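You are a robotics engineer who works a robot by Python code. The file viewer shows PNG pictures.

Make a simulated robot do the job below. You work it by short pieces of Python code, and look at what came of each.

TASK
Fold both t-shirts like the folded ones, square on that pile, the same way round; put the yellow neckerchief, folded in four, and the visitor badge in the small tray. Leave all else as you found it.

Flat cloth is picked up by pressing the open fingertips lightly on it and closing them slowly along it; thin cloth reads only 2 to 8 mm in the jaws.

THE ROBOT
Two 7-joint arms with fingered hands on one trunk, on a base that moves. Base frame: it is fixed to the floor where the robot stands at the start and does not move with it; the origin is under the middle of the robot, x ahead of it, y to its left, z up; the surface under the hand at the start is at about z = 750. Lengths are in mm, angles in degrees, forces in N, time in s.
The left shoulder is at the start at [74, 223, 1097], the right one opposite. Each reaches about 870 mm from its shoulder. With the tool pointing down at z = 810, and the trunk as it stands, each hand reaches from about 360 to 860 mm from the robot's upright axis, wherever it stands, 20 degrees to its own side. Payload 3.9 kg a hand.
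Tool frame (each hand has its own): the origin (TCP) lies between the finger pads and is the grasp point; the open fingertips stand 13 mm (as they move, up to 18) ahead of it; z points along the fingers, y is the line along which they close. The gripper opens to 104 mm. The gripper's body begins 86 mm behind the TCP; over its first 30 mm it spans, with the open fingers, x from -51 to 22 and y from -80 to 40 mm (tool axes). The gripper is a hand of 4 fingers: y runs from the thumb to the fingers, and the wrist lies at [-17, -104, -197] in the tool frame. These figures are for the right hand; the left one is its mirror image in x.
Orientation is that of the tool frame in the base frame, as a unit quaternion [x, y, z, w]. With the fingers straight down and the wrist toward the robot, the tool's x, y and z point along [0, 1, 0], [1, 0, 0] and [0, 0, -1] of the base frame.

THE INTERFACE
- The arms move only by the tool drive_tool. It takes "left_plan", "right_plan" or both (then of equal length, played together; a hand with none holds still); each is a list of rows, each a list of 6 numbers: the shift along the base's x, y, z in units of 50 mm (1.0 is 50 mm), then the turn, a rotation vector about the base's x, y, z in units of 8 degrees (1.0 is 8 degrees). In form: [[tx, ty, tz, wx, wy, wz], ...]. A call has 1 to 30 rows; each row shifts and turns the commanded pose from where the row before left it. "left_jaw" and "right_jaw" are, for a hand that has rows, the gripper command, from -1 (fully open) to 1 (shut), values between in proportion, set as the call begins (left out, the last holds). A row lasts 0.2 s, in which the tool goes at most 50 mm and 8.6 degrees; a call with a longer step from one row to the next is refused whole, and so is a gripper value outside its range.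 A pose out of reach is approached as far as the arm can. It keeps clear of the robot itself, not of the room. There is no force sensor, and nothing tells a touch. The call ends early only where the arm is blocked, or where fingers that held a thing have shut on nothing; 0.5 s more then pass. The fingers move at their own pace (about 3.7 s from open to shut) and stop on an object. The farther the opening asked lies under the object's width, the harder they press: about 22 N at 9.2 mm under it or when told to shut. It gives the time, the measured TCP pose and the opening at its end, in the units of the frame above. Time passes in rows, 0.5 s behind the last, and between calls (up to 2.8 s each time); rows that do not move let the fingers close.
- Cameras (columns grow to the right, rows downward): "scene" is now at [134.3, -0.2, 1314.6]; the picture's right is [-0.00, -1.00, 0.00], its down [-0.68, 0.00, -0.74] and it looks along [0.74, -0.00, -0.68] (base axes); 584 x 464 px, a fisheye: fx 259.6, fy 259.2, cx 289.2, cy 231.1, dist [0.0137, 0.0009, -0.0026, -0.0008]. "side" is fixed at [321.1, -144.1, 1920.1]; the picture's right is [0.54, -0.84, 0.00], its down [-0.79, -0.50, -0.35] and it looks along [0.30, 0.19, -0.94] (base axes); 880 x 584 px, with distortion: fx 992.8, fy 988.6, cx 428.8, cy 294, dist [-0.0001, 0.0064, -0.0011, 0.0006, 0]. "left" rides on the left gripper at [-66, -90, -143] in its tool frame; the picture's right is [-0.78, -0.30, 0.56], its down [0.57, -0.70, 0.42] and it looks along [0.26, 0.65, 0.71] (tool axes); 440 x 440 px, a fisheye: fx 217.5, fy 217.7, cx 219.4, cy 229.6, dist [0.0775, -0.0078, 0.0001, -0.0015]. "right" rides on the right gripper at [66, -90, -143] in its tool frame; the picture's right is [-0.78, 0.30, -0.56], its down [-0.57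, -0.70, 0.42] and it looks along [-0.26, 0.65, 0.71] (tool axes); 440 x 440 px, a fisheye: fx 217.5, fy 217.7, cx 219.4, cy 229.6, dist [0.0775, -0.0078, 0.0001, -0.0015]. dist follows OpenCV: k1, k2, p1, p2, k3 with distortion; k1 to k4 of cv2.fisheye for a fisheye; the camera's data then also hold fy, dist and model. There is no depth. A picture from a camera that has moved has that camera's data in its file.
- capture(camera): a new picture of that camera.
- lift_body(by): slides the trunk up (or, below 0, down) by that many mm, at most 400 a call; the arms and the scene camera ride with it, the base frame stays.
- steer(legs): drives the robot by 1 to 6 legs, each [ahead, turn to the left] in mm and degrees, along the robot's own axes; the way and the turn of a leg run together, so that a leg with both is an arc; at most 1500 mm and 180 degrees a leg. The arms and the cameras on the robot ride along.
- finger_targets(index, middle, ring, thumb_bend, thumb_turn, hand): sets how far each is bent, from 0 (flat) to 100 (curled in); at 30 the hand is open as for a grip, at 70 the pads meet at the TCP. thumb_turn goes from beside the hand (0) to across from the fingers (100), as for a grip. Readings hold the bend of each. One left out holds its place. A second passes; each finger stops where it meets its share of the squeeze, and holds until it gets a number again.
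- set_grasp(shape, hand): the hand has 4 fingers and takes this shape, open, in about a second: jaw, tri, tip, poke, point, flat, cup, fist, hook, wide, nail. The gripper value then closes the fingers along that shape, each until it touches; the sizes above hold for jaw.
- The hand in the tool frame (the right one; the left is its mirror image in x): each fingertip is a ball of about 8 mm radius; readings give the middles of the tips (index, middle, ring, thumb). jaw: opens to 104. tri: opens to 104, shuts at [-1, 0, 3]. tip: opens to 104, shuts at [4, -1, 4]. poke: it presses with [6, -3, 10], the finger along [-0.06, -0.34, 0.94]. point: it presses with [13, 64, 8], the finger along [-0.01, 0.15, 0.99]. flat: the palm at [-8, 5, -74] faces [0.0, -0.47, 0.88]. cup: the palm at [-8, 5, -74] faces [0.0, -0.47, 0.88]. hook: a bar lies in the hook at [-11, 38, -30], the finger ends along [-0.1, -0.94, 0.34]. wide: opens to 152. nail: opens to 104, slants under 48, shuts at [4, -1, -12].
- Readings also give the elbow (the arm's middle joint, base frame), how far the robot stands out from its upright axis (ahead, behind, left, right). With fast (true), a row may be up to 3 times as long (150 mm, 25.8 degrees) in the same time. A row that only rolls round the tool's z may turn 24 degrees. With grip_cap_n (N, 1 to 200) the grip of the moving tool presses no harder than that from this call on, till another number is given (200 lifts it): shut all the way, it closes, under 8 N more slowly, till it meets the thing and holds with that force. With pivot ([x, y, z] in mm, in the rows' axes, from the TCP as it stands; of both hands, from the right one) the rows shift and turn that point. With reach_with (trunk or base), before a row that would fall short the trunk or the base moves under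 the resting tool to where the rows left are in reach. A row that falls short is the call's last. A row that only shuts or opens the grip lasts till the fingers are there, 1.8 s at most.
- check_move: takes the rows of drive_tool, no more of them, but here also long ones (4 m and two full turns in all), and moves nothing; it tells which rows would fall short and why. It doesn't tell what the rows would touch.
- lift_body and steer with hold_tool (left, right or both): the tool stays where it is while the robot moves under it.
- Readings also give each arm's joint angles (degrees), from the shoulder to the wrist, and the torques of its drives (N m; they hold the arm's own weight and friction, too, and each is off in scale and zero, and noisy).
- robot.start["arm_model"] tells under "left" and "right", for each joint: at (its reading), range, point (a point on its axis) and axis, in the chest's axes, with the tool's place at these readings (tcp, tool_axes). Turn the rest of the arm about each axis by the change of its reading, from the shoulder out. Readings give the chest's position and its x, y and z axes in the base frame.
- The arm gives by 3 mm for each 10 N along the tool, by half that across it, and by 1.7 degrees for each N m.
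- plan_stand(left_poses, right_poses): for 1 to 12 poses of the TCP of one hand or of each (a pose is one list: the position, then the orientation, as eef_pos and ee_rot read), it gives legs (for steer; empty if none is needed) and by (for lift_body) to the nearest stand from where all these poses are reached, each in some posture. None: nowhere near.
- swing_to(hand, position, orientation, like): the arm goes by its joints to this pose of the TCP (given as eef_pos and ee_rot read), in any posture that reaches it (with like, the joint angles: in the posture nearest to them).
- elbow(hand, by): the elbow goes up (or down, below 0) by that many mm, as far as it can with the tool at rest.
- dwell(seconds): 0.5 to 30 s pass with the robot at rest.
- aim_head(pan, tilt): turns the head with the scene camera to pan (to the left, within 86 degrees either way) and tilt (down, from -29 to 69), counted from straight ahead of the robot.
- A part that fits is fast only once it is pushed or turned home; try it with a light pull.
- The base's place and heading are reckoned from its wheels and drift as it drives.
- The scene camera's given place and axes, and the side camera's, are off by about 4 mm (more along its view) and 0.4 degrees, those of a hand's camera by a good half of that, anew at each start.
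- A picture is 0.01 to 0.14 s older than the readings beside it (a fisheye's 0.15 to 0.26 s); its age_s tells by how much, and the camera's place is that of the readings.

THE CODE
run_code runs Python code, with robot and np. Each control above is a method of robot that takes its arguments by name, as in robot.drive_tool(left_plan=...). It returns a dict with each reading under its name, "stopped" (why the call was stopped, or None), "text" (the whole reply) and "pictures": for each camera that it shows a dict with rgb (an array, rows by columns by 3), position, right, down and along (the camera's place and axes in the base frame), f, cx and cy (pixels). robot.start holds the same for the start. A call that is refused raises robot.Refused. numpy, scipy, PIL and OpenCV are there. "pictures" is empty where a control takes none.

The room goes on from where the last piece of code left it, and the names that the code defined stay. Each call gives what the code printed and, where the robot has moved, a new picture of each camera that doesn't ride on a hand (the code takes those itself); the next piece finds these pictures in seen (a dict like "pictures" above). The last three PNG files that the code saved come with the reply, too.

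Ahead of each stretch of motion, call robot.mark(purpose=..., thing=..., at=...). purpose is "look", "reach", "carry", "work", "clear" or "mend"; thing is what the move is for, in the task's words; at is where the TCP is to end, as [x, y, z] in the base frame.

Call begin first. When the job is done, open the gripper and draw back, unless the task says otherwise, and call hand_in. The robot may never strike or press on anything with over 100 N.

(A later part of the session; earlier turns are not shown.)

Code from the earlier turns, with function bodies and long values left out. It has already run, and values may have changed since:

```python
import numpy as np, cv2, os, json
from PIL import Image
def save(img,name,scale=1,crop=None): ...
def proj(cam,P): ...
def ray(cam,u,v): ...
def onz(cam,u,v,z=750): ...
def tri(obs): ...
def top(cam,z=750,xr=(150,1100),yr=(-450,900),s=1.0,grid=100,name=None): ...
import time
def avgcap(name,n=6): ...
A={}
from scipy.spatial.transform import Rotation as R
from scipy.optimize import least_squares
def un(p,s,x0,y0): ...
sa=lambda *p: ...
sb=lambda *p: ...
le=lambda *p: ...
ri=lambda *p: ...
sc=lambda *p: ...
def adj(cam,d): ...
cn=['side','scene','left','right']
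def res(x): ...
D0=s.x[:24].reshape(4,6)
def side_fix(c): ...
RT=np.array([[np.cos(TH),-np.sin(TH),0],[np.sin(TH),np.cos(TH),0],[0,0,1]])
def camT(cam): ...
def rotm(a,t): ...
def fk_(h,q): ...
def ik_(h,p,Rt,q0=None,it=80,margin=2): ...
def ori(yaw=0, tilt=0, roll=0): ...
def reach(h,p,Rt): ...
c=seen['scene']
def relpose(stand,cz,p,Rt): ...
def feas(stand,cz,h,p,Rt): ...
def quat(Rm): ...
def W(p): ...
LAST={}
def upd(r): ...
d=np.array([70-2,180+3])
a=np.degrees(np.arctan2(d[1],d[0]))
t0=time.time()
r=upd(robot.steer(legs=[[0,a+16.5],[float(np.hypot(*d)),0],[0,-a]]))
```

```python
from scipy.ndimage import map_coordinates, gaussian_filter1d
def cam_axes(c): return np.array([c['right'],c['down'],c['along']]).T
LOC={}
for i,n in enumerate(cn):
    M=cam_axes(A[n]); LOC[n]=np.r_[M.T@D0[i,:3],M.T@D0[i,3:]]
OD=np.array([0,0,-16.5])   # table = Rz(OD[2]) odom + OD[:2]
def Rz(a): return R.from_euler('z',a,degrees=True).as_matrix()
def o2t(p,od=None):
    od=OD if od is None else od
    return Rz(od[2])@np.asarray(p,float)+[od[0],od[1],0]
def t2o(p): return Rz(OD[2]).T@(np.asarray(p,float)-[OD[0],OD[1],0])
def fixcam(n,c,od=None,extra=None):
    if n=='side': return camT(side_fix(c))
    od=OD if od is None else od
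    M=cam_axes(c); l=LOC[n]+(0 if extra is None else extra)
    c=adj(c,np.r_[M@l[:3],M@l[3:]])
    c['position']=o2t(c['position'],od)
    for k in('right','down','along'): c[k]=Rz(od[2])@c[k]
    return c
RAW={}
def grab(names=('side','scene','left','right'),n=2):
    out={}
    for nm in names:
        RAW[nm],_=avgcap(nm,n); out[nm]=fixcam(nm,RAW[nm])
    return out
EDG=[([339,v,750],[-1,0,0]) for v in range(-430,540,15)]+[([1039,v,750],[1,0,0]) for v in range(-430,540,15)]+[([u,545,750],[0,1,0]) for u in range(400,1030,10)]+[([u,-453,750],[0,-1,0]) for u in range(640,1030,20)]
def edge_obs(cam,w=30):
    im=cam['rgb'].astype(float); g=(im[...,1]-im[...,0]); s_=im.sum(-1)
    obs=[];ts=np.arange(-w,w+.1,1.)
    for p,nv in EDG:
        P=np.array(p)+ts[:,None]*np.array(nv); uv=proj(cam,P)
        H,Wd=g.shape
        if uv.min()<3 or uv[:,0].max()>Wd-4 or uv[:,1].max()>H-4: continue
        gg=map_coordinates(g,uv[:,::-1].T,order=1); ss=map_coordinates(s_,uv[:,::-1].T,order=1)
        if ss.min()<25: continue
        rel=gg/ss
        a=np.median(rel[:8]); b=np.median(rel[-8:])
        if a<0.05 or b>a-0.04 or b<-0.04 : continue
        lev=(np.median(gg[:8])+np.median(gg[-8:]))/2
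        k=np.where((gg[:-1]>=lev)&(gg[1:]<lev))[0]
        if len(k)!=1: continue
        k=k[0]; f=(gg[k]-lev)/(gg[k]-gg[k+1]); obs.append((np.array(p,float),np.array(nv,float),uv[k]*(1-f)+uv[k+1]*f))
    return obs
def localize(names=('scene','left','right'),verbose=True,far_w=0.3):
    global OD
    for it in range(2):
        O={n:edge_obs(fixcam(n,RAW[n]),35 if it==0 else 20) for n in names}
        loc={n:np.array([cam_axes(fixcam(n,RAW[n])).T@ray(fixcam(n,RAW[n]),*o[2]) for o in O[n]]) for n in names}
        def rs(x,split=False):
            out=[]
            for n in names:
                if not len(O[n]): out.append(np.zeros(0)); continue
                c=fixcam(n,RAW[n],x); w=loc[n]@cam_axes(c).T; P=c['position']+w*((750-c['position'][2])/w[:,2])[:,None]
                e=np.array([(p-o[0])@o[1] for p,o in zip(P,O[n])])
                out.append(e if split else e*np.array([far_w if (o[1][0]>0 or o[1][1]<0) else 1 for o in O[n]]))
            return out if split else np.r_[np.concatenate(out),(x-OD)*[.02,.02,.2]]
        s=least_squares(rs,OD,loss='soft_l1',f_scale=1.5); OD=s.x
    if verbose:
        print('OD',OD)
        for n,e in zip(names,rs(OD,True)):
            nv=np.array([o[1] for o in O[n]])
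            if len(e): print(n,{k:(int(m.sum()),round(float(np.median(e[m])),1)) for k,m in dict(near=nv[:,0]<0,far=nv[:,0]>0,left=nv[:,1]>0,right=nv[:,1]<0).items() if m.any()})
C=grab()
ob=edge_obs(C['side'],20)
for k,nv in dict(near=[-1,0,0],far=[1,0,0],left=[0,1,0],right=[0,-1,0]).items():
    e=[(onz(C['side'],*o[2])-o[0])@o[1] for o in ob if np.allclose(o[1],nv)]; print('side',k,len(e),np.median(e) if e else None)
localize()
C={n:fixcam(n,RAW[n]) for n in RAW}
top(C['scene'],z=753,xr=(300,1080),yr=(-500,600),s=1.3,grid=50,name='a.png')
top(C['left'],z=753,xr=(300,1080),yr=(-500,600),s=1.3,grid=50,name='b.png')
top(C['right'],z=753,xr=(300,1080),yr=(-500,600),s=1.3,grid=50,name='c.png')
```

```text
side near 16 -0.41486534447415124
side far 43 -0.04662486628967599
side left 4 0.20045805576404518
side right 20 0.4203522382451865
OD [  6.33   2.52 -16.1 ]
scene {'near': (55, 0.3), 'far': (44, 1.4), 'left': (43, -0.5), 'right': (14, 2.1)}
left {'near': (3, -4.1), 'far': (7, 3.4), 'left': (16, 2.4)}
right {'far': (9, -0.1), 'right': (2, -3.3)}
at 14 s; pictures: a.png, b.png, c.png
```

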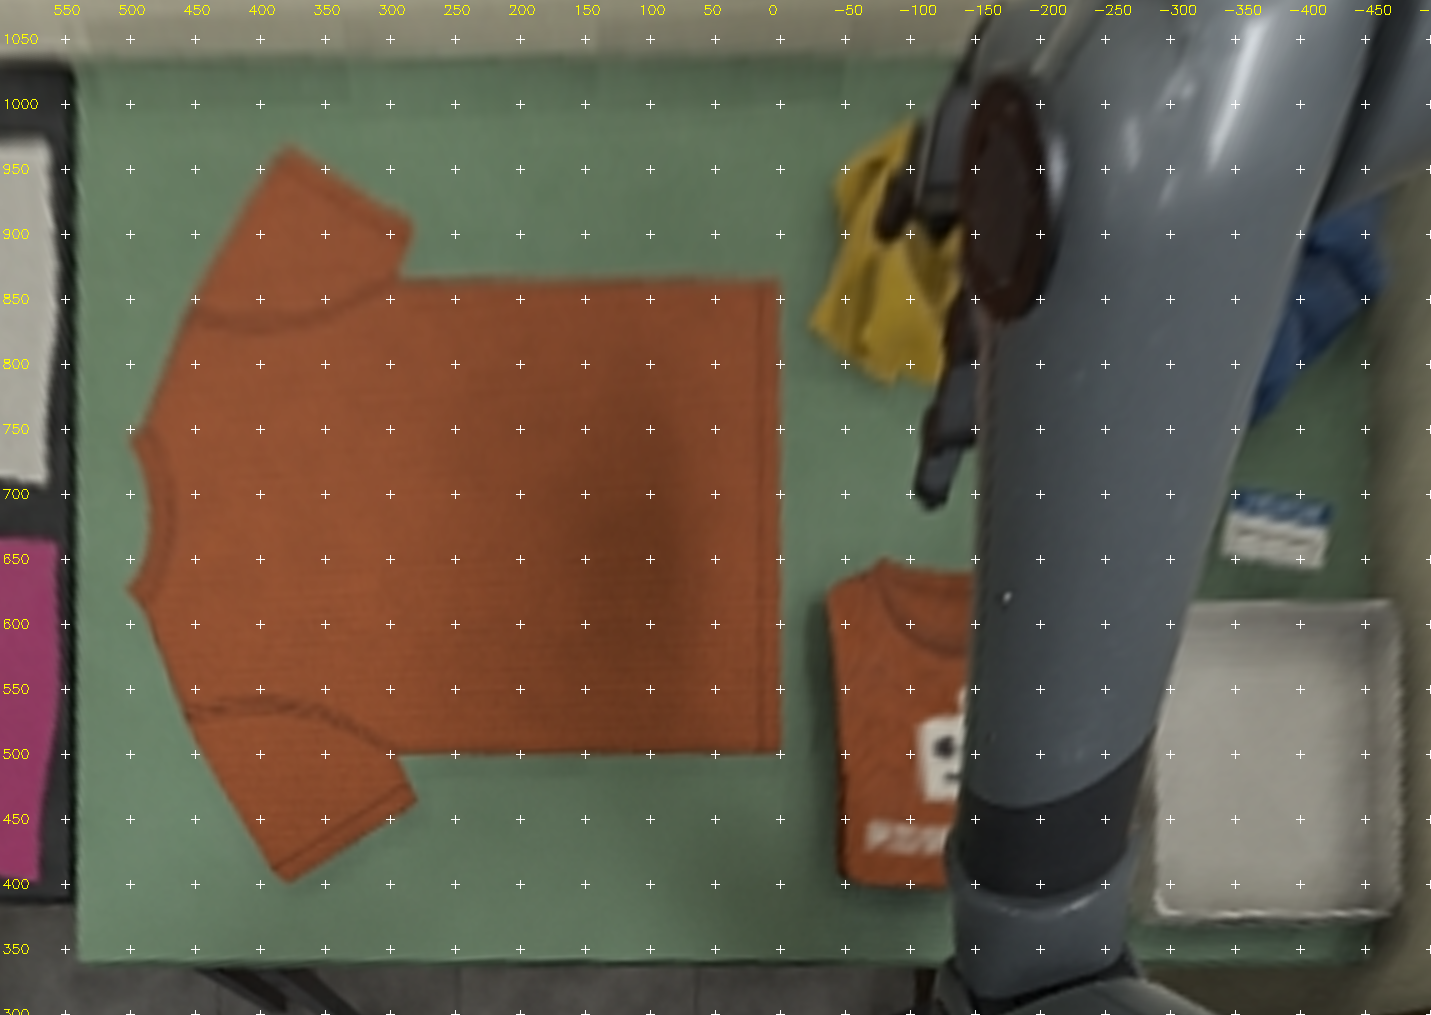

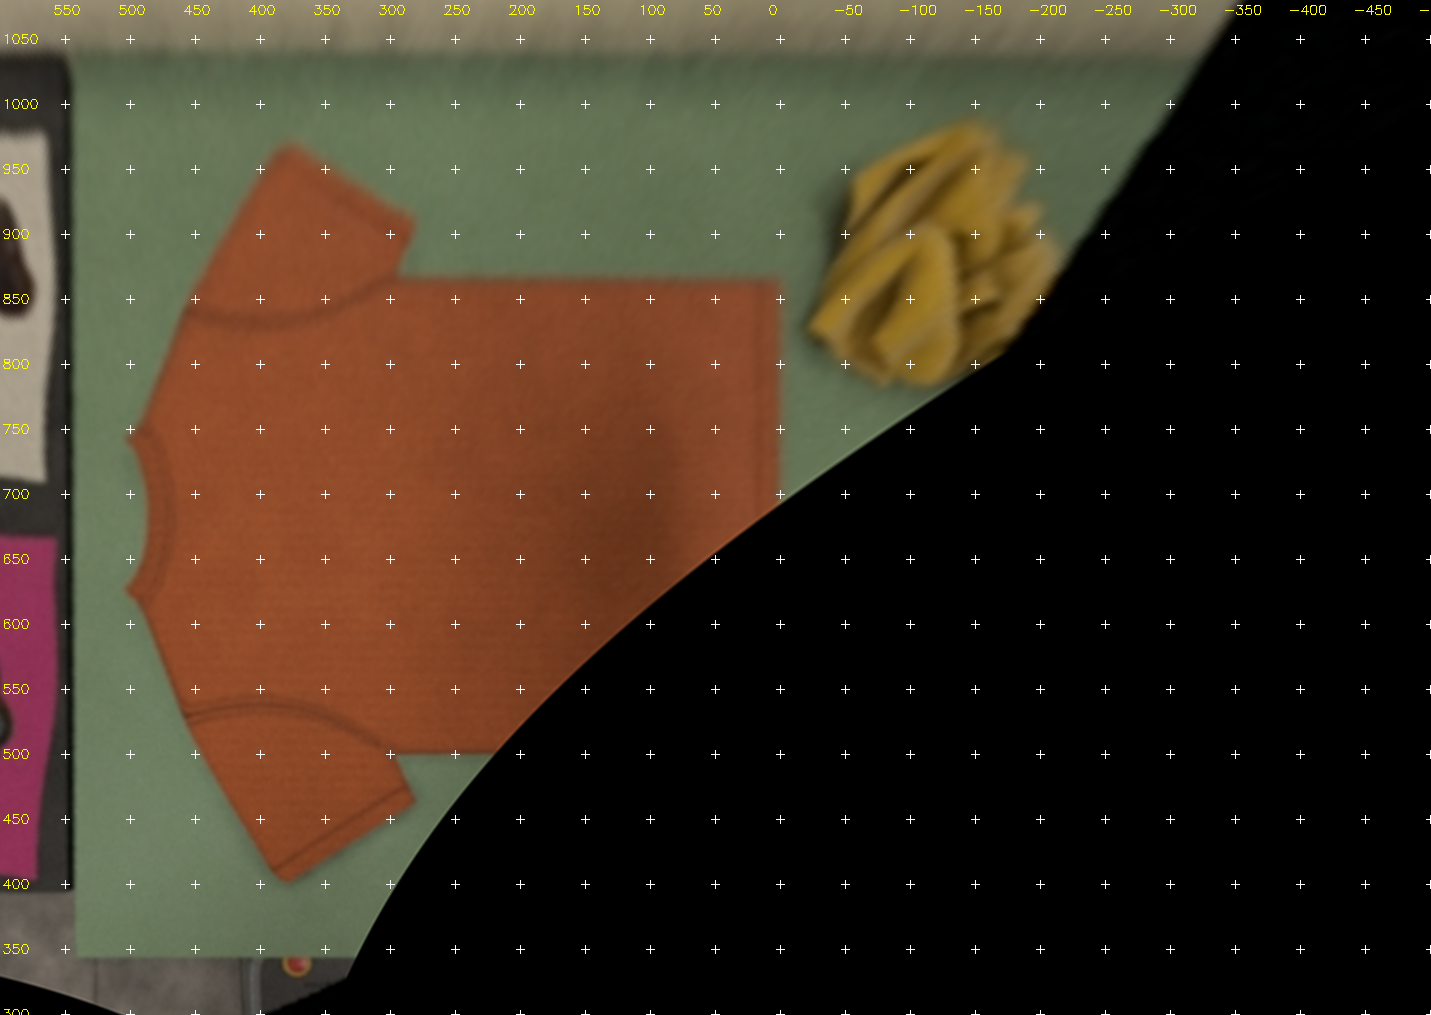

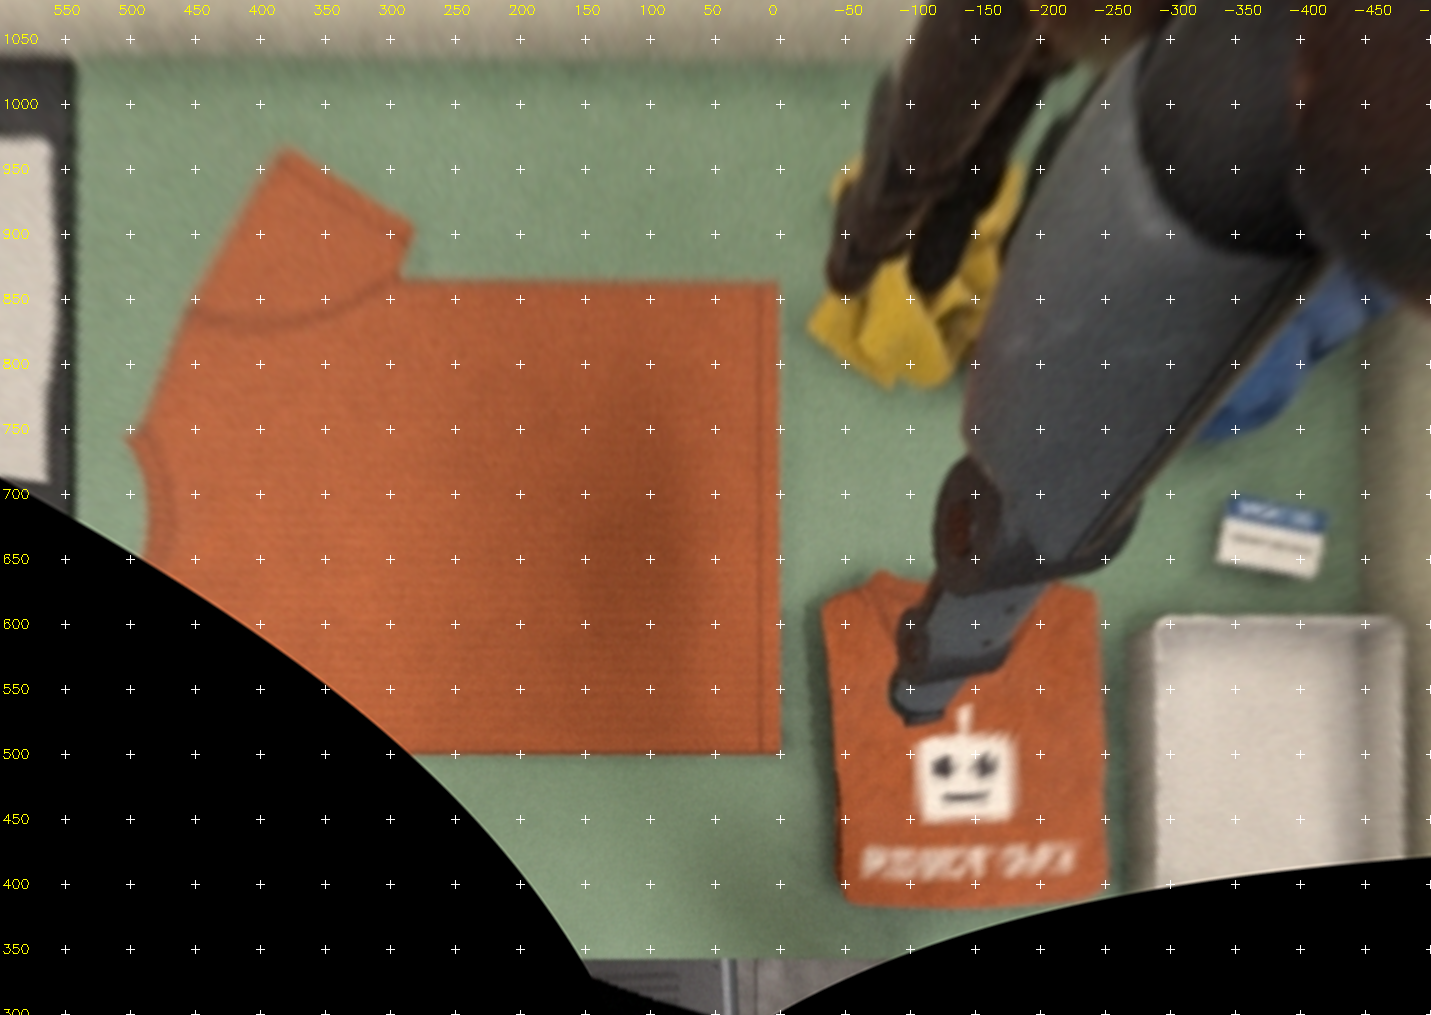

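```python
from scipy.interpolate import CubicSpline, PchipInterpolator
from scipy.spatial.transform import Slerp
CMD={}
def meas(h): return o2t(LAST[h+'_eef_pos']),Rz(OD[2])@R.from_quat(LAST[h+'_ee_rot']).as_matrix()
def sync(hs=('left','right')):
    for h in hs: CMD[h]=(np.array(LAST[h+'_eef_pos'],float),R.from_quat(LAST[h+'_ee_rot']).as_matrix())
def cmd(h): return o2t(CMD[h][0]),Rz(OD[2])@CMD[h][1]
def G(w): return float(np.clip(1-2*w/104,-1,1))
def ease(n,a=0.25):
    t=(np.arange(n)+.5)/n; v=np.minimum(1,np.minimum(t,1-t)/a+0.15) if a else np.ones(n); s=np.cumsum(v); return s/s[-1]
def path(h,wps,ss,knots=None):
    p0,R0=cmd(h); P=[p0];Rs=[R0]
    for w in wps:
        P.append(np.array(w[0],float)); Rs.append(Rs[-1] if w[1] is None else w[1])
    P=np.array(P); rr=R.from_matrix(np.array(Rs))
    if knots is None:
        d=np.maximum(np.linalg.norm(np.diff(P,axis=0),axis=1),4*np.degrees((rr[1:]*rr[:-1].inv()).magnitude()))+1e-3
        knots=np.r_[0,np.cumsum(d)]
    knots=np.array(knots,float); knots/=knots[-1]; ss=np.clip(ss,0,1)
    return list(zip(PchipInterpolator(knots,P)(ss),Slerp(knots,rr)(ss).as_matrix()))
def torows(h,poses):
    p,Q=CMD[h]; rows=[]
    for pt,Rt in poses:
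        po=t2o(pt); Ro=Rz(OD[2]).T@Rt
        rows.append([float(x) for x in np.r_[(po-p)/50,np.degrees(R.from_matrix(Ro@Q.T).as_rotvec())/8]]); p,Q=po,Ro
    return rows,(p,Q)
def plen(h,wps):
    ps=path(h,wps,np.linspace(0,1,60))
    return sum(max(np.linalg.norm(b[0]-a[0]),5.8*np.degrees(R.from_matrix(b[1]@a[1].T).magnitude())) for a,b in zip(ps,ps[1:]))
def state():
    for h in('left','right'):
        p,Q=meas(h); print(h,np.round(p,1),'err',np.round(p-cmd(h)[0],1),'rot err %.1f'%np.degrees(R.from_matrix(Q@cmd(h)[1].T).magnitude()),'w',LAST[h+'_grip_width'],'q',LAST[h+'_joint angles'],'tq',LAST[h+'_joint torques'])
def tips(h):
    p,Q=meas(h); return p+np.array(LAST[h+'_fingertips'])@Q.T
def play(poses,jl=None,jr=None,check=False,show=True,**kw):
    rows={};end={}
    for h in poses: rows[h],end[h]=torows(h,poses[h])
    n=len(next(iter(rows.values())))
    if check:
        idx=np.unique(np.round(np.linspace(0,n-1,min(n,30))).astype(int))
        r=robot.check_move(**{h+'_plan':torows(h,[poses[h][i] for i in idx])[0] for h in poses}); print(r['text']); return r
    for i in range(0,n,30):
        a={h+'_plan':rows[h][i:i+30] for h in rows}
        if i==0:
            if jl is not None and 'left' in rows: a['left_jaw']=jl
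            if jr is not None and 'right' in rows: a['right_jaw']=jr
        r=upd(robot.drive_tool(**a,**kw)); LAST['txt']=r['text']
        if r.get('stopped'):
            print(r['text'][:600]); sync(list(rows)); state(); raise RuntimeError('stopped')
    CMD.update(end)
    if show: state()
    return r
def move(L=None,Rr=None,n=None,step=32,jl=None,jr=None,check=False,knots=None,a=0.25,hold=0,show=True,**kw):
    w={h:x for h,x in(('left',L),('right',Rr)) if x is not None}
    if n is None: n=max(2,int(np.ceil(max(plen(h,w[h]) for h in w)/step)))
    ss=np.r_[ease(n,a),np.ones(hold)]
    return play({h:path(h,w[h],ss,knots) for h in w},jl,jr,check,show,**kw)
def mark(purpose,thing,p): robot.mark(purpose=purpose,thing=thing,at=[float(x) for x in t2o(p)])
def handpics(name='h.png',s=2):
    save(np.hstack([C['left']['rgb'],C['right']['rgb']]),name,s)
sync()
L=[([439,378,795],ori(0))];Rr=[([530,30,795],ori(0))]
r=move(L,Rr,check=True)
```

```text
every row is in reach
left fingertips at the last pose, as now bent (base frame): [[372.0, 485.0, 792.0], [366.0, 508.0, 791.0], [360.0, 531.0, 795.0], [254.0, 464.0, 794.0]]
right fingertips at the last pose, as now bent (base frame): [[549.0, 199.0, 792.0], [556.0, 177.0, 791.0], [563.0, 154.0, 795.0], [438.0, 154.0, 794.0]]
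at 14 s; pictures: scene, side
```

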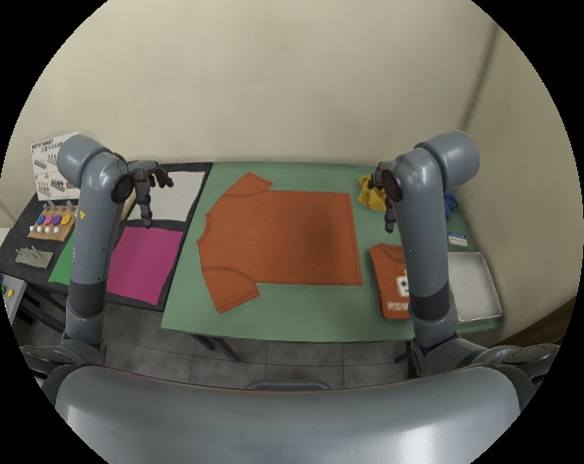

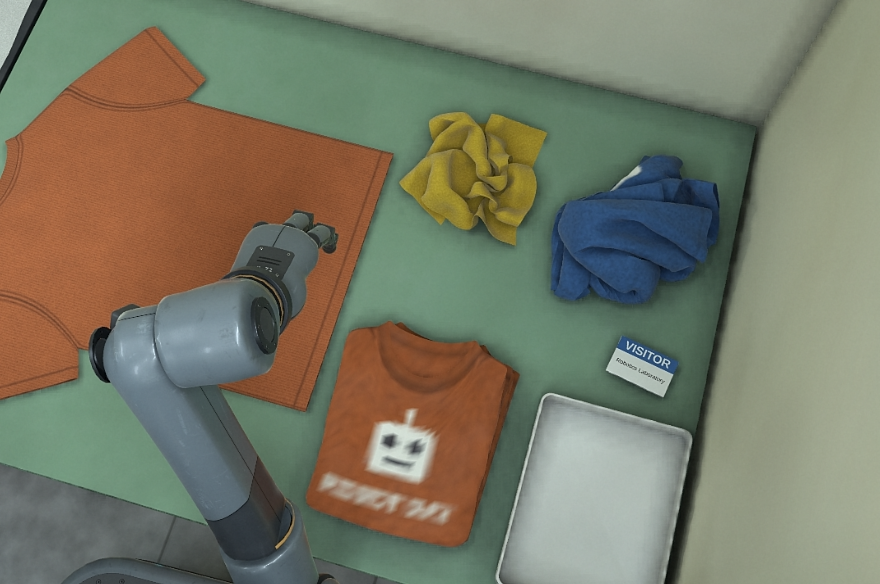

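```python
mark('reach','the orange t-shirt, near sleeve and hem corner',[439,378,770])
r=move([([450,385,860],ori(0)),([439,378,785],ori(0))],[([532,26,860],ori(0)),([530,30,785],ori(0))],jl=G(38),jr=G(38))
print(r['text']); print(tips('left'),tips('right'))
C=grab(); 
def overlay(n,pts,s=2,col=(0,255,255),im=None):
    if im is None: im=cv2.resize(C[n]['rgb'],None,fx=s,fy=s,interpolation=cv2.INTER_CUBIC)
    for uv in proj(C[n],np.array(pts,float)):
        cv2.drawMarker(im,(int((uv[0]+.5)*s),int((uv[1]+.5)*s)),col,cv2.MARKER_CROSS,9,1)
    return im
ims=[]
for h in('left','right'):
    im=overlay(h,tips(h)); t=tips(h).copy(); t[:,2]=753; overlay(h,t,col=(255,255,0),im=im); overlay(h,[[402,378,753],[499,0,753],[462,281,753]],col=(255,0,255),im=im); ims.append(im)
Image.fromarray(np.hstack(ims)).save('h.png')
```

```text
left [438.9 378.  784.4] err [-0.1  0.  -0.6] rot err 0.2 w 38.9 q [-28.6, 13.6, -27.5, 133.0, -12.7, -67.1, 21.2] tq [2.67, -0.22, 0.76, 7.96, -0.92, 0.79, 0.07]
right [529.8  29.2 785. ] err [-0.2 -0.8  0. ] rot err 0.3 w 38.2 q [-12.0, 16.0, -26.5, 122.3, -9.3, -72.6, 31.4] tq [4.46, -1.06, 1.12, 8.79, -1.41, 0.78, 0.1]
time_s: 16.8
left_eef_pos: [311.5, 480.7, 784.4]
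left_ee_rot: [0.6, 0.8, 0.0, 0.0]
left_grip_width: 38.9
left_shape: jaw
left_bend: [55.0, 55.0, 55.0, 55.0, 100.0]
left_fingertips: [[-8.8, 26.8, 5.0], [11.1, 26.8, 4.5], [31.4, 27.0, 0.1], [0.1, -28.0, 2.5]]
left_joint angles: [-28.6, 13.6, -27.5, 133.0, -12.7, -67.1, 21.2]
left_joint torques: [2.67, -0.22, 0.76, 7.96, -0.92, 0.79, 0.07]
left_elbow: [-132.9, 428.9, 927.1]
right_eef_pos: [495.5, 170.8, 785.0]
right_ee_rot: [0.601, 0.799, -0.002, -0.002]
right_grip_width: 38.2
right_shape: jaw
right_bend: [55.0, 55.0, 55.0, 55.0, 100.0]
right_fingertips: [[9.3, 27.0, 3.7], [-11.7, 26.7, 4.2], [-32.6, 26.9, 1.0], [0.0, -27.9, 3.7]]
right_joint angles: [-12.0, 16.0, -26.5, 122.3, -9.3, -72.6, 31.4]
right_joint torques: [4.46, -1.06, 1.12, 8.79, -1.41, 0.78, 0.1]
right_elbow: [128.0, -73.8, 906.9]
left joints allow a turn about the tool's z of: [300.0, -30.0]
right joints allow a turn about the tool's z of: [60.0, -250.0]
trunk travel left (down, up): [-640.0, 300.0]
robot x, y, heading: [1.7, 189.3, 18.6]
stands out: [520.0, 240.0, 330.0, 360.0]
chest position: [4.7, 190.0, 1187.1]
chest axes: [[0.9474, 0.32, -0.0001], [-0.32, 0.9474, 0.0001], [0.0001, -0.0001, 1.0]]
head pan, tilt: [-0.1, 52.0]
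[[465.73 369.29 779.4 ]
 [465.67 389.19 779.9 ]
 [465.81 409.49 784.3 ]
 [410.9  378.03 781.9 ]] [[556.74  38.55 781.16]
 [556.44  17.55 780.64]
 [556.66  -3.36 783.82]
 [501.84  29.24 781.46]]
at 17 s; pictures: scene, side, h.png
```

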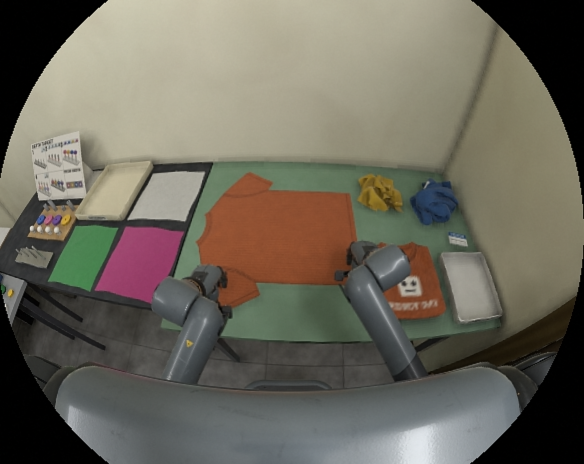

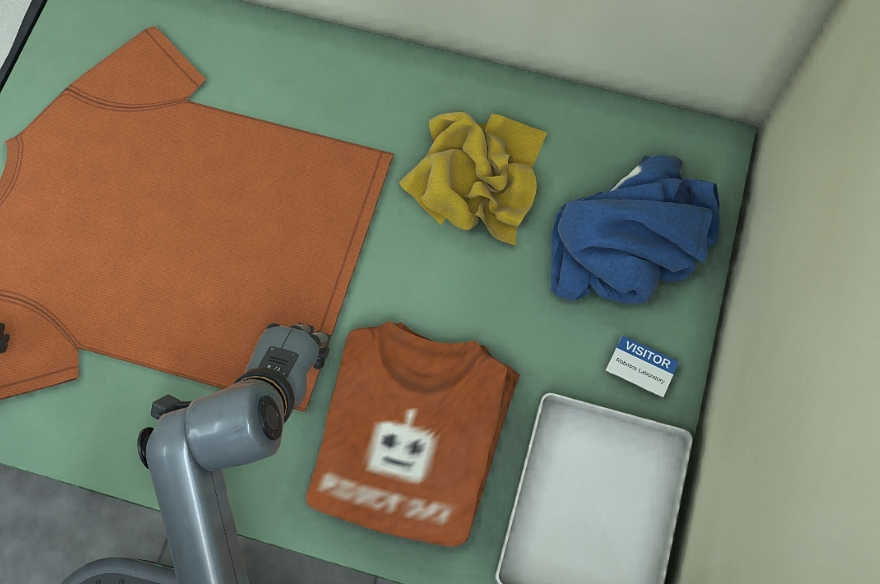

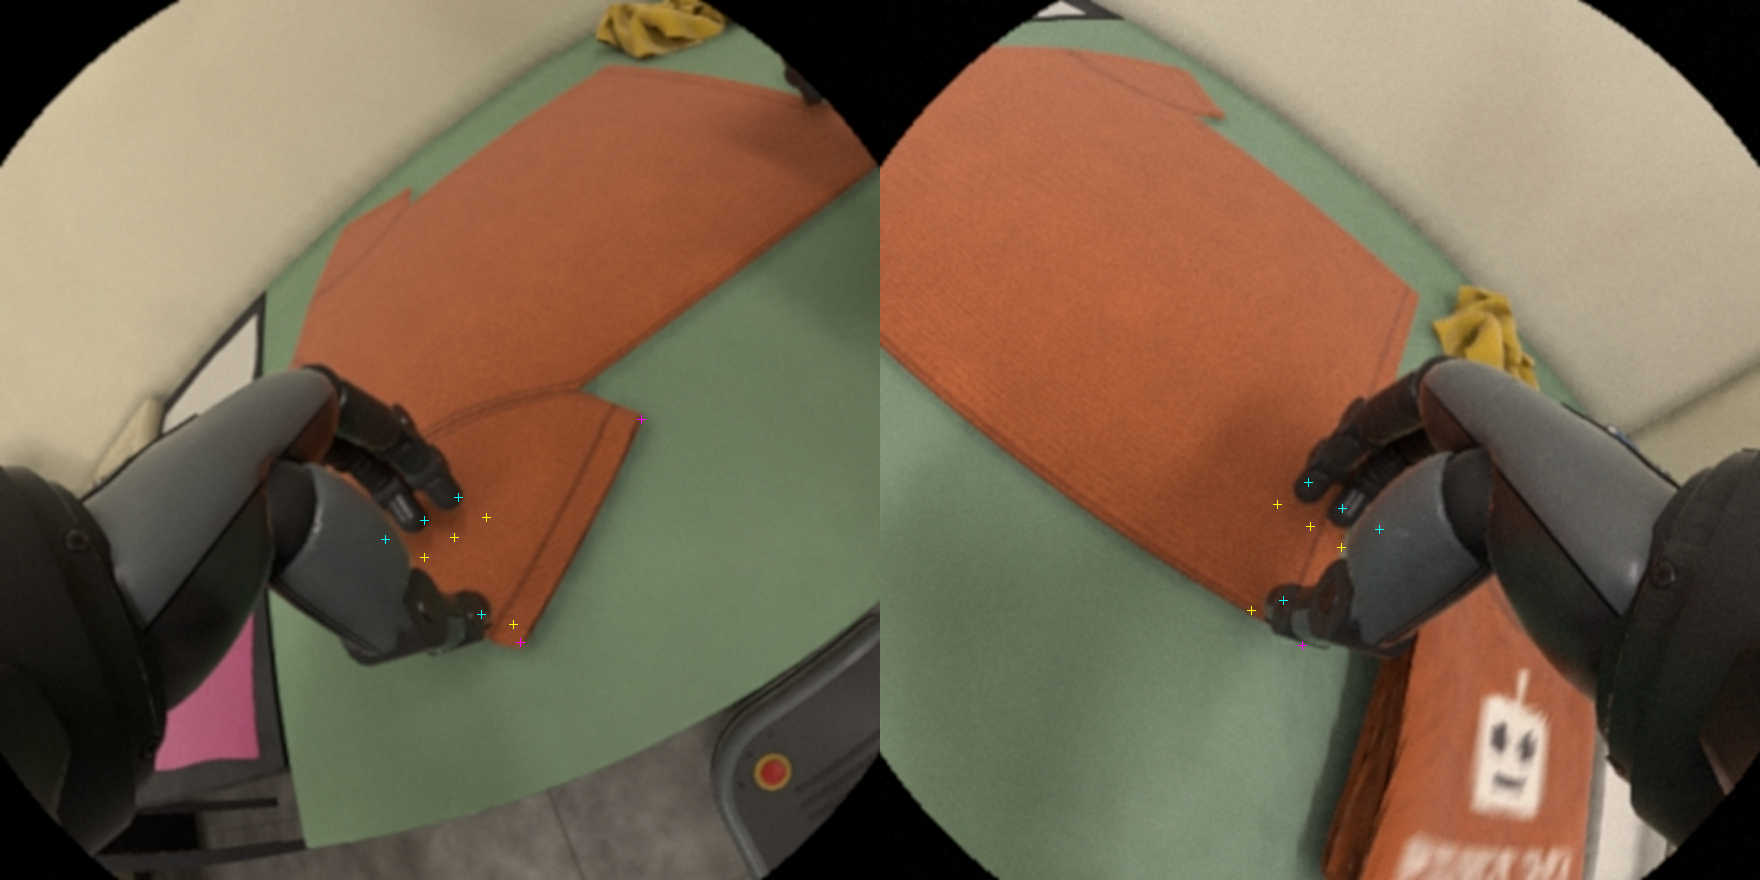

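```python
def tq(h): return np.array(LAST[h+'_joint torques'])
def chestT():
    return np.array(LAST['chest position']),np.array(LAST['chest axes']).T
def jac(h):
    t,Rm,pts,axs=fk_(h,np.array(LAST[h+'_joint angles'])); return np.cross(axs,t-pts)/1000  # 7x3 in chest axes
for z in(768,765,763):
    move([([439,378,z],None)],[([531,32,z],None)],n=3 if z==768 else 1)
    for h in('left','right'): print('   ',LAST[h+'_fingertips'],LAST[h+'_bend'])
print(jac('left')[:,2],jac('right')[:,2])
C=grab(); handpics()
```

```text
left [439.5 378.3 767.4] err [ 0.5  0.3 -0.6] rot err 0.3 w 38.9 q [-29.1, 13.5, -27.4, 130.4, -13.0, -64.1, 21.7] tq [1.53, -0.52, 0.61, 8.09, -1.02, 0.77, 0.03]
right [531.1  31.7 768. ] err [ 0.1 -0.3  0. ] rot err 0.3 w 38.2 q [-12.3, 15.7, -27.0, 119.6, -10.2, -69.8, 32.2] tq [3.81, -0.25, 1.81, 9.27, -1.34, 0.77, 0.03]
    [[-8.8, 26.8, 5.0], [11.1, 26.8, 4.5], [31.4, 27.0, 0.1], [0.1, -28.0, 2.5]] [55.0, 55.0, 55.0, 55.0, 100.0]
    [[9.3, 27.0, 3.7], [-11.7, 26.7, 4.2], [-32.6, 26.9, 1.0], [0.0, -27.9, 3.7]] [55.0, 55.0, 55.0, 55.0, 100.0]
left [439.  378.1 765.4] err [0.  0.1 0.4] rot err 0.3 w 38.9 q [-29.2, 13.5, -27.4, 130.0, -13.1, -63.6, 21.8] tq [1.39, -0.24, 0.34, 7.78, -1.09, 0.75, 0.09]
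right [530.9  31.7 764.9] err [-0.1 -0.3 -0.1] rot err 0.2 w 38.2 q [-12.4, 15.7, -27.0, 119.1, -10.3, -69.3, 32.3] tq [4.18, -0.8, 1.39, 8.94, -1.41, 0.65, 0.07]
    [[-8.8, 26.8, 5.0], [11.1, 26.8, 4.5], [31.4, 27.0, 0.1], [0.1, -28.0, 2.5]] [55.0, 56.0, 55.0, 55.0, 100.0]
    [[9.3, 27.0, 3.7], [-11.7, 26.7, 4.2], [-32.6, 26.9, 1.0], [0.0, -27.9, 3.7]] [55.0, 55.0, 55.0, 55.0, 100.0]
left [439.1 378.3 763.7] err [0.1 0.3 0.7] rot err 0.4 w 38.9 q [-29.2, 13.5, -27.4, 129.8, -13.1, -63.2, 21.8] tq [0.9, -0.49, 0.57, 7.15, -0.91, 0.51, 0.02]
right [531.3  31.5 763.9] err [ 0.3 -0.5  0.9] rot err 0.1 w 38.2 q [-12.5, 15.7, -27.0, 118.9, -10.4, -68.9, 32.3] tq [3.0, -1.05, 1.03, 7.86, -1.17, 0.43, 0.06]
    [[-8.8, 26.8, 5.0], [10.2, 27.4, 2.3], [31.4, 27.0, 0.1], [0.1, -28.0, 2.5]] [56.0, 56.0, 55.0, 55.0, 100.0]
    [[9.3, 27.0, 3.7], [-11.7, 26.7, 4.2], [-32.6, 26.9, 1.0], [0.0, -27.9, 3.7]] [55.0, 55.0, 55.0, 55.0, 100.0]
[ 0.3  -0.09  0.04  0.44 -0.08  0.1   0.01] [ 0.37 -0.07  0.09  0.43 -0.09  0.1   0.01]
at 19 s; pictures: scene, side, h.png
```

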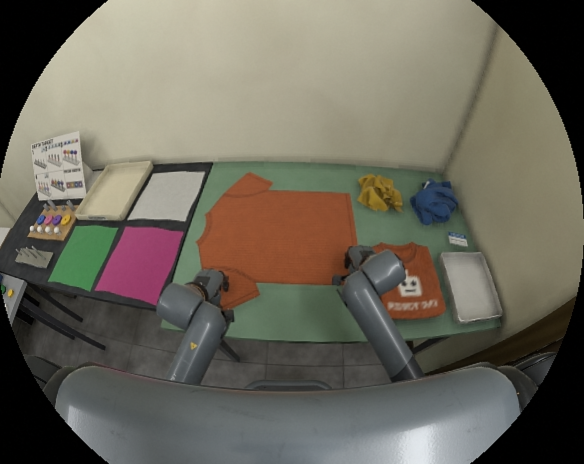

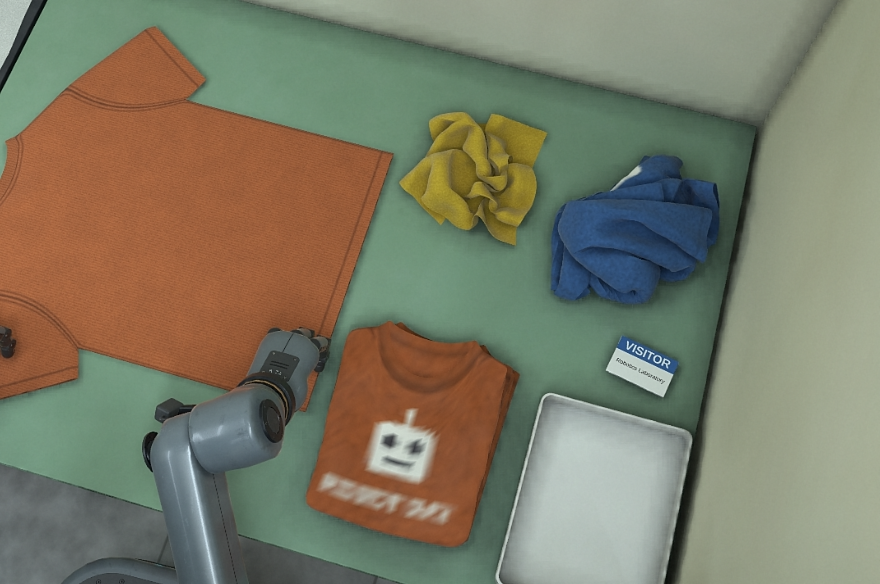

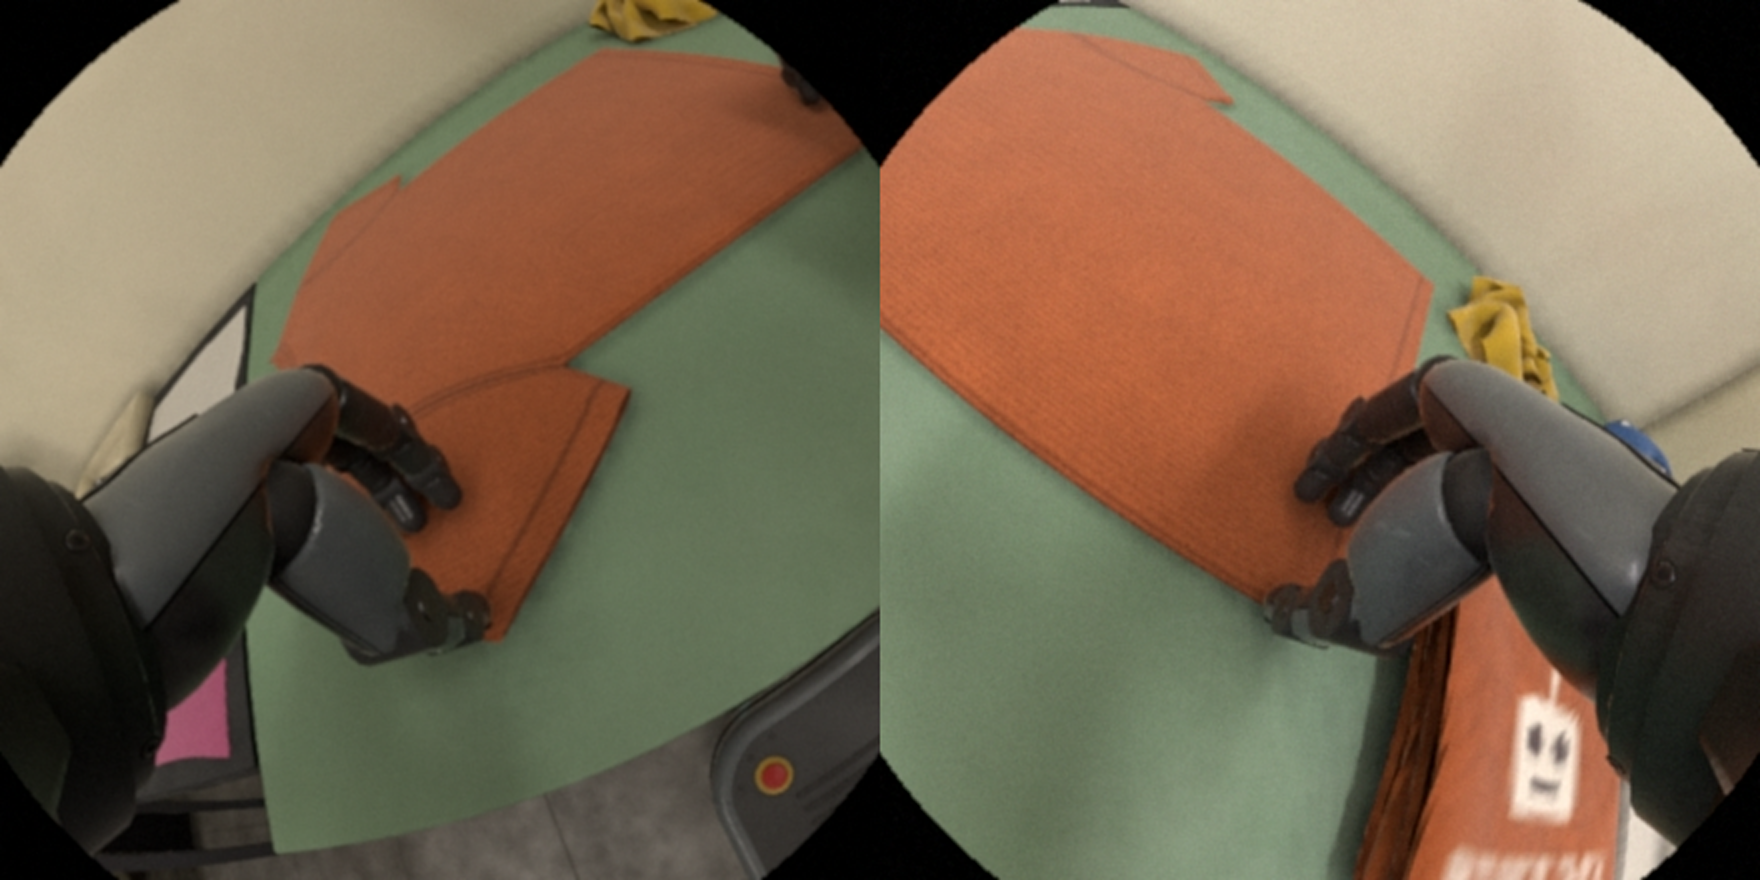

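```python
t0=time.time()
move([([439,378,761.5],None),([456,378,761.5],None)],[([531,32,761.5],None),([548,32,761.5],None)],n=8,a=0,knots=[0,1,8],jl=1,jr=1,hold=2)
for h in('left','right'): print('   ',LAST[h+'_fingertips'],LAST[h+'_bend'])
print(time.time()-t0)
C=grab(); handpics('h1.png')
```

```text
left [455.7 377.6 764.1] err [-0.3 -0.4  2.6] rot err 0.2 w 0.0 q [-25.7, 12.8, -26.5, 127.6, -11.9, -64.6, 21.7] tq [1.51, -0.08, 0.76, 5.79, -0.84, 0.2, -0.02]
right [547.5  32.2 763.7] err [-0.5  0.2  2.2] rot err 0.1 w 0.0 q [-9.6, 15.2, -26.2, 116.3, -9.2, -68.9, 32.0] tq [3.32, -0.38, 1.18, 6.73, -0.96, 0.03, 0.04]
    [[-7.1, 2.4, 4.1], [10.6, 2.9, 3.8], [28.7, -0.4, 1.5], [1.7, -10.0, 4.3]] [69.0, 71.0, 72.0, 70.0, 100.0]
    [[7.6, 3.3, 3.6], [-10.7, 3.1, 3.9], [-29.1, -0.2, 0.6], [0.6, -12.0, 3.5]] [70.0, 71.0, 72.0, 70.0, 100.0]
14.518559694290161
at 22 s; pictures: scene, side, h1.png
```

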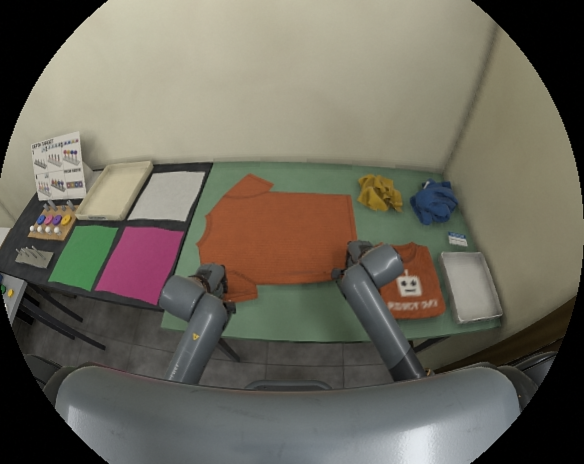

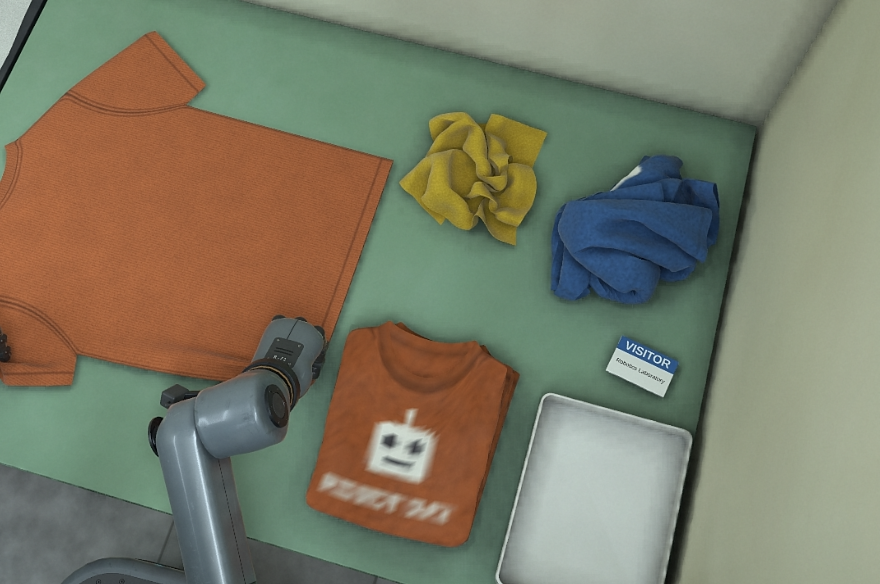

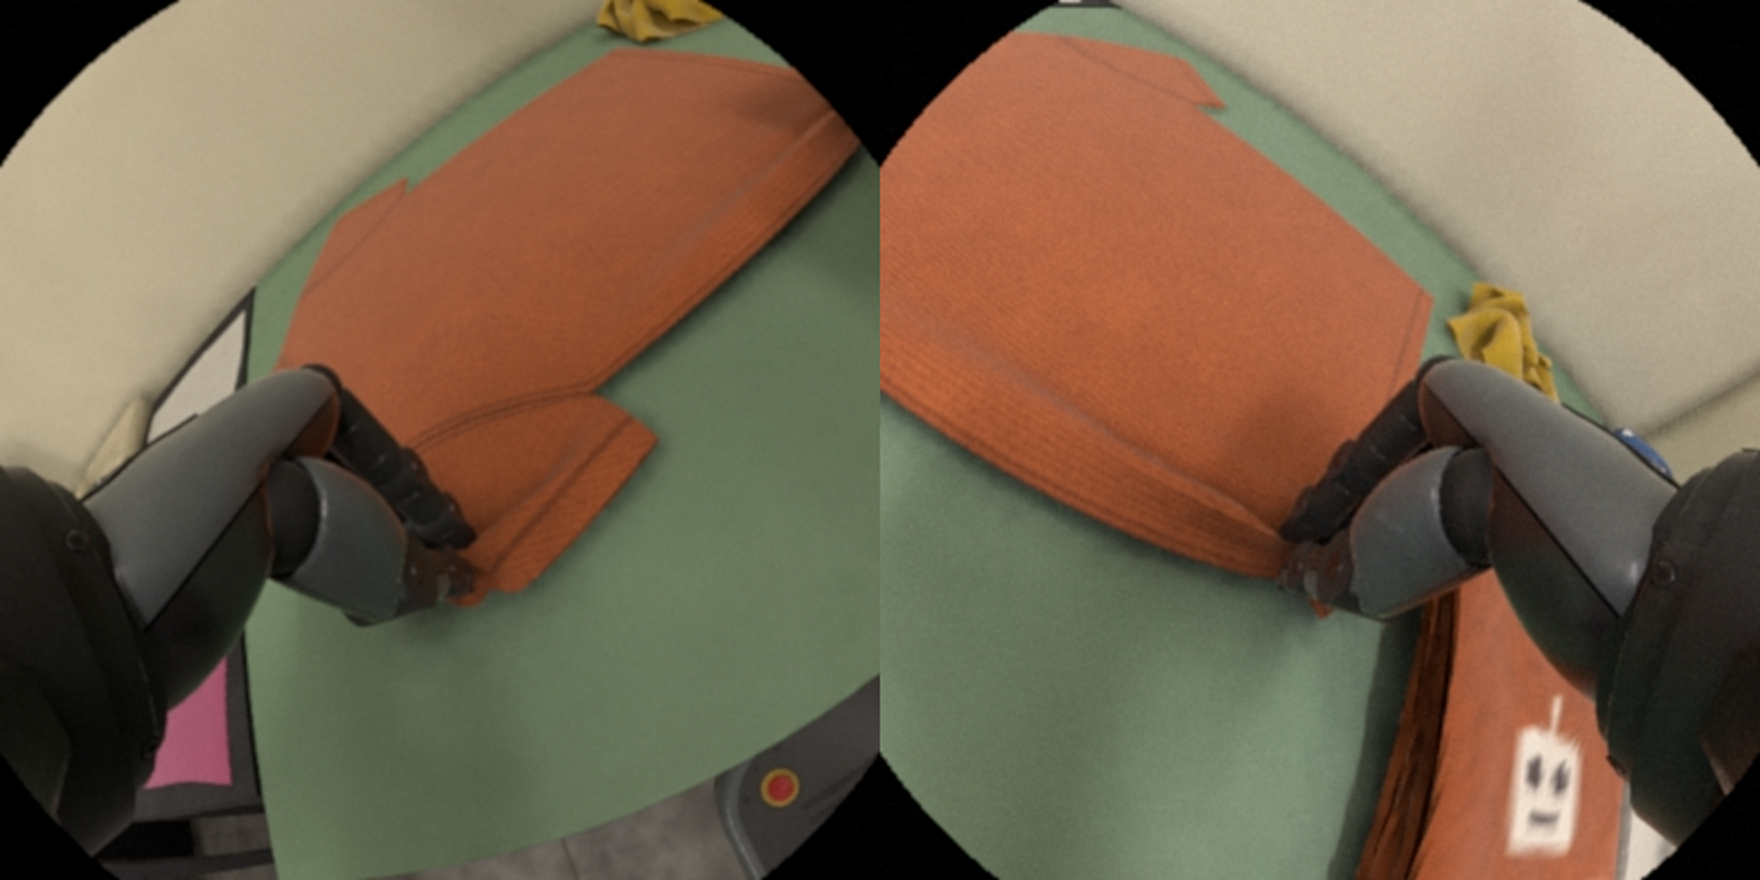

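```python
mark('work','fold the near side of the orange t-shirt',[700,378,780])
move([([466,378,790],None),([500,378,840],None)],[([549,32,780],None),([556,32,800],None)],n=7,knots=[0,1,2.5])
C=grab(); handpics('h1.png')
def tv(n,name,z=753,xr=(320,1060),yr=(-260,560),s=1.4): return top(C[n],z=z,xr=xr,yr=yr,s=s,grid=50,name=name)
tv('side','a.png'); tv('scene','b.png')
```

```text
left [500.5 377.3 840.1] err [ 0.5 -0.7  0.1] rot err 0.2 w 0.0 q [-12.3, 12.9, -24.0, 131.7, -6.4, -81.0, 21.5] tq [5.49, -0.44, 1.11, 7.25, -1.05, 0.75, 0.05]
right [556.   31.5 799.8] err [ 0.  -0.5 -0.2] rot err 0.1 w 0.0 q [-6.6, 15.0, -24.9, 120.0, -7.2, -75.4, 30.5] tq [5.31, -0.6, 1.78, 8.96, -1.39, 0.73, 0.06]
at 25 s; pictures: scene, side, h1.png, a.png, b.png
```

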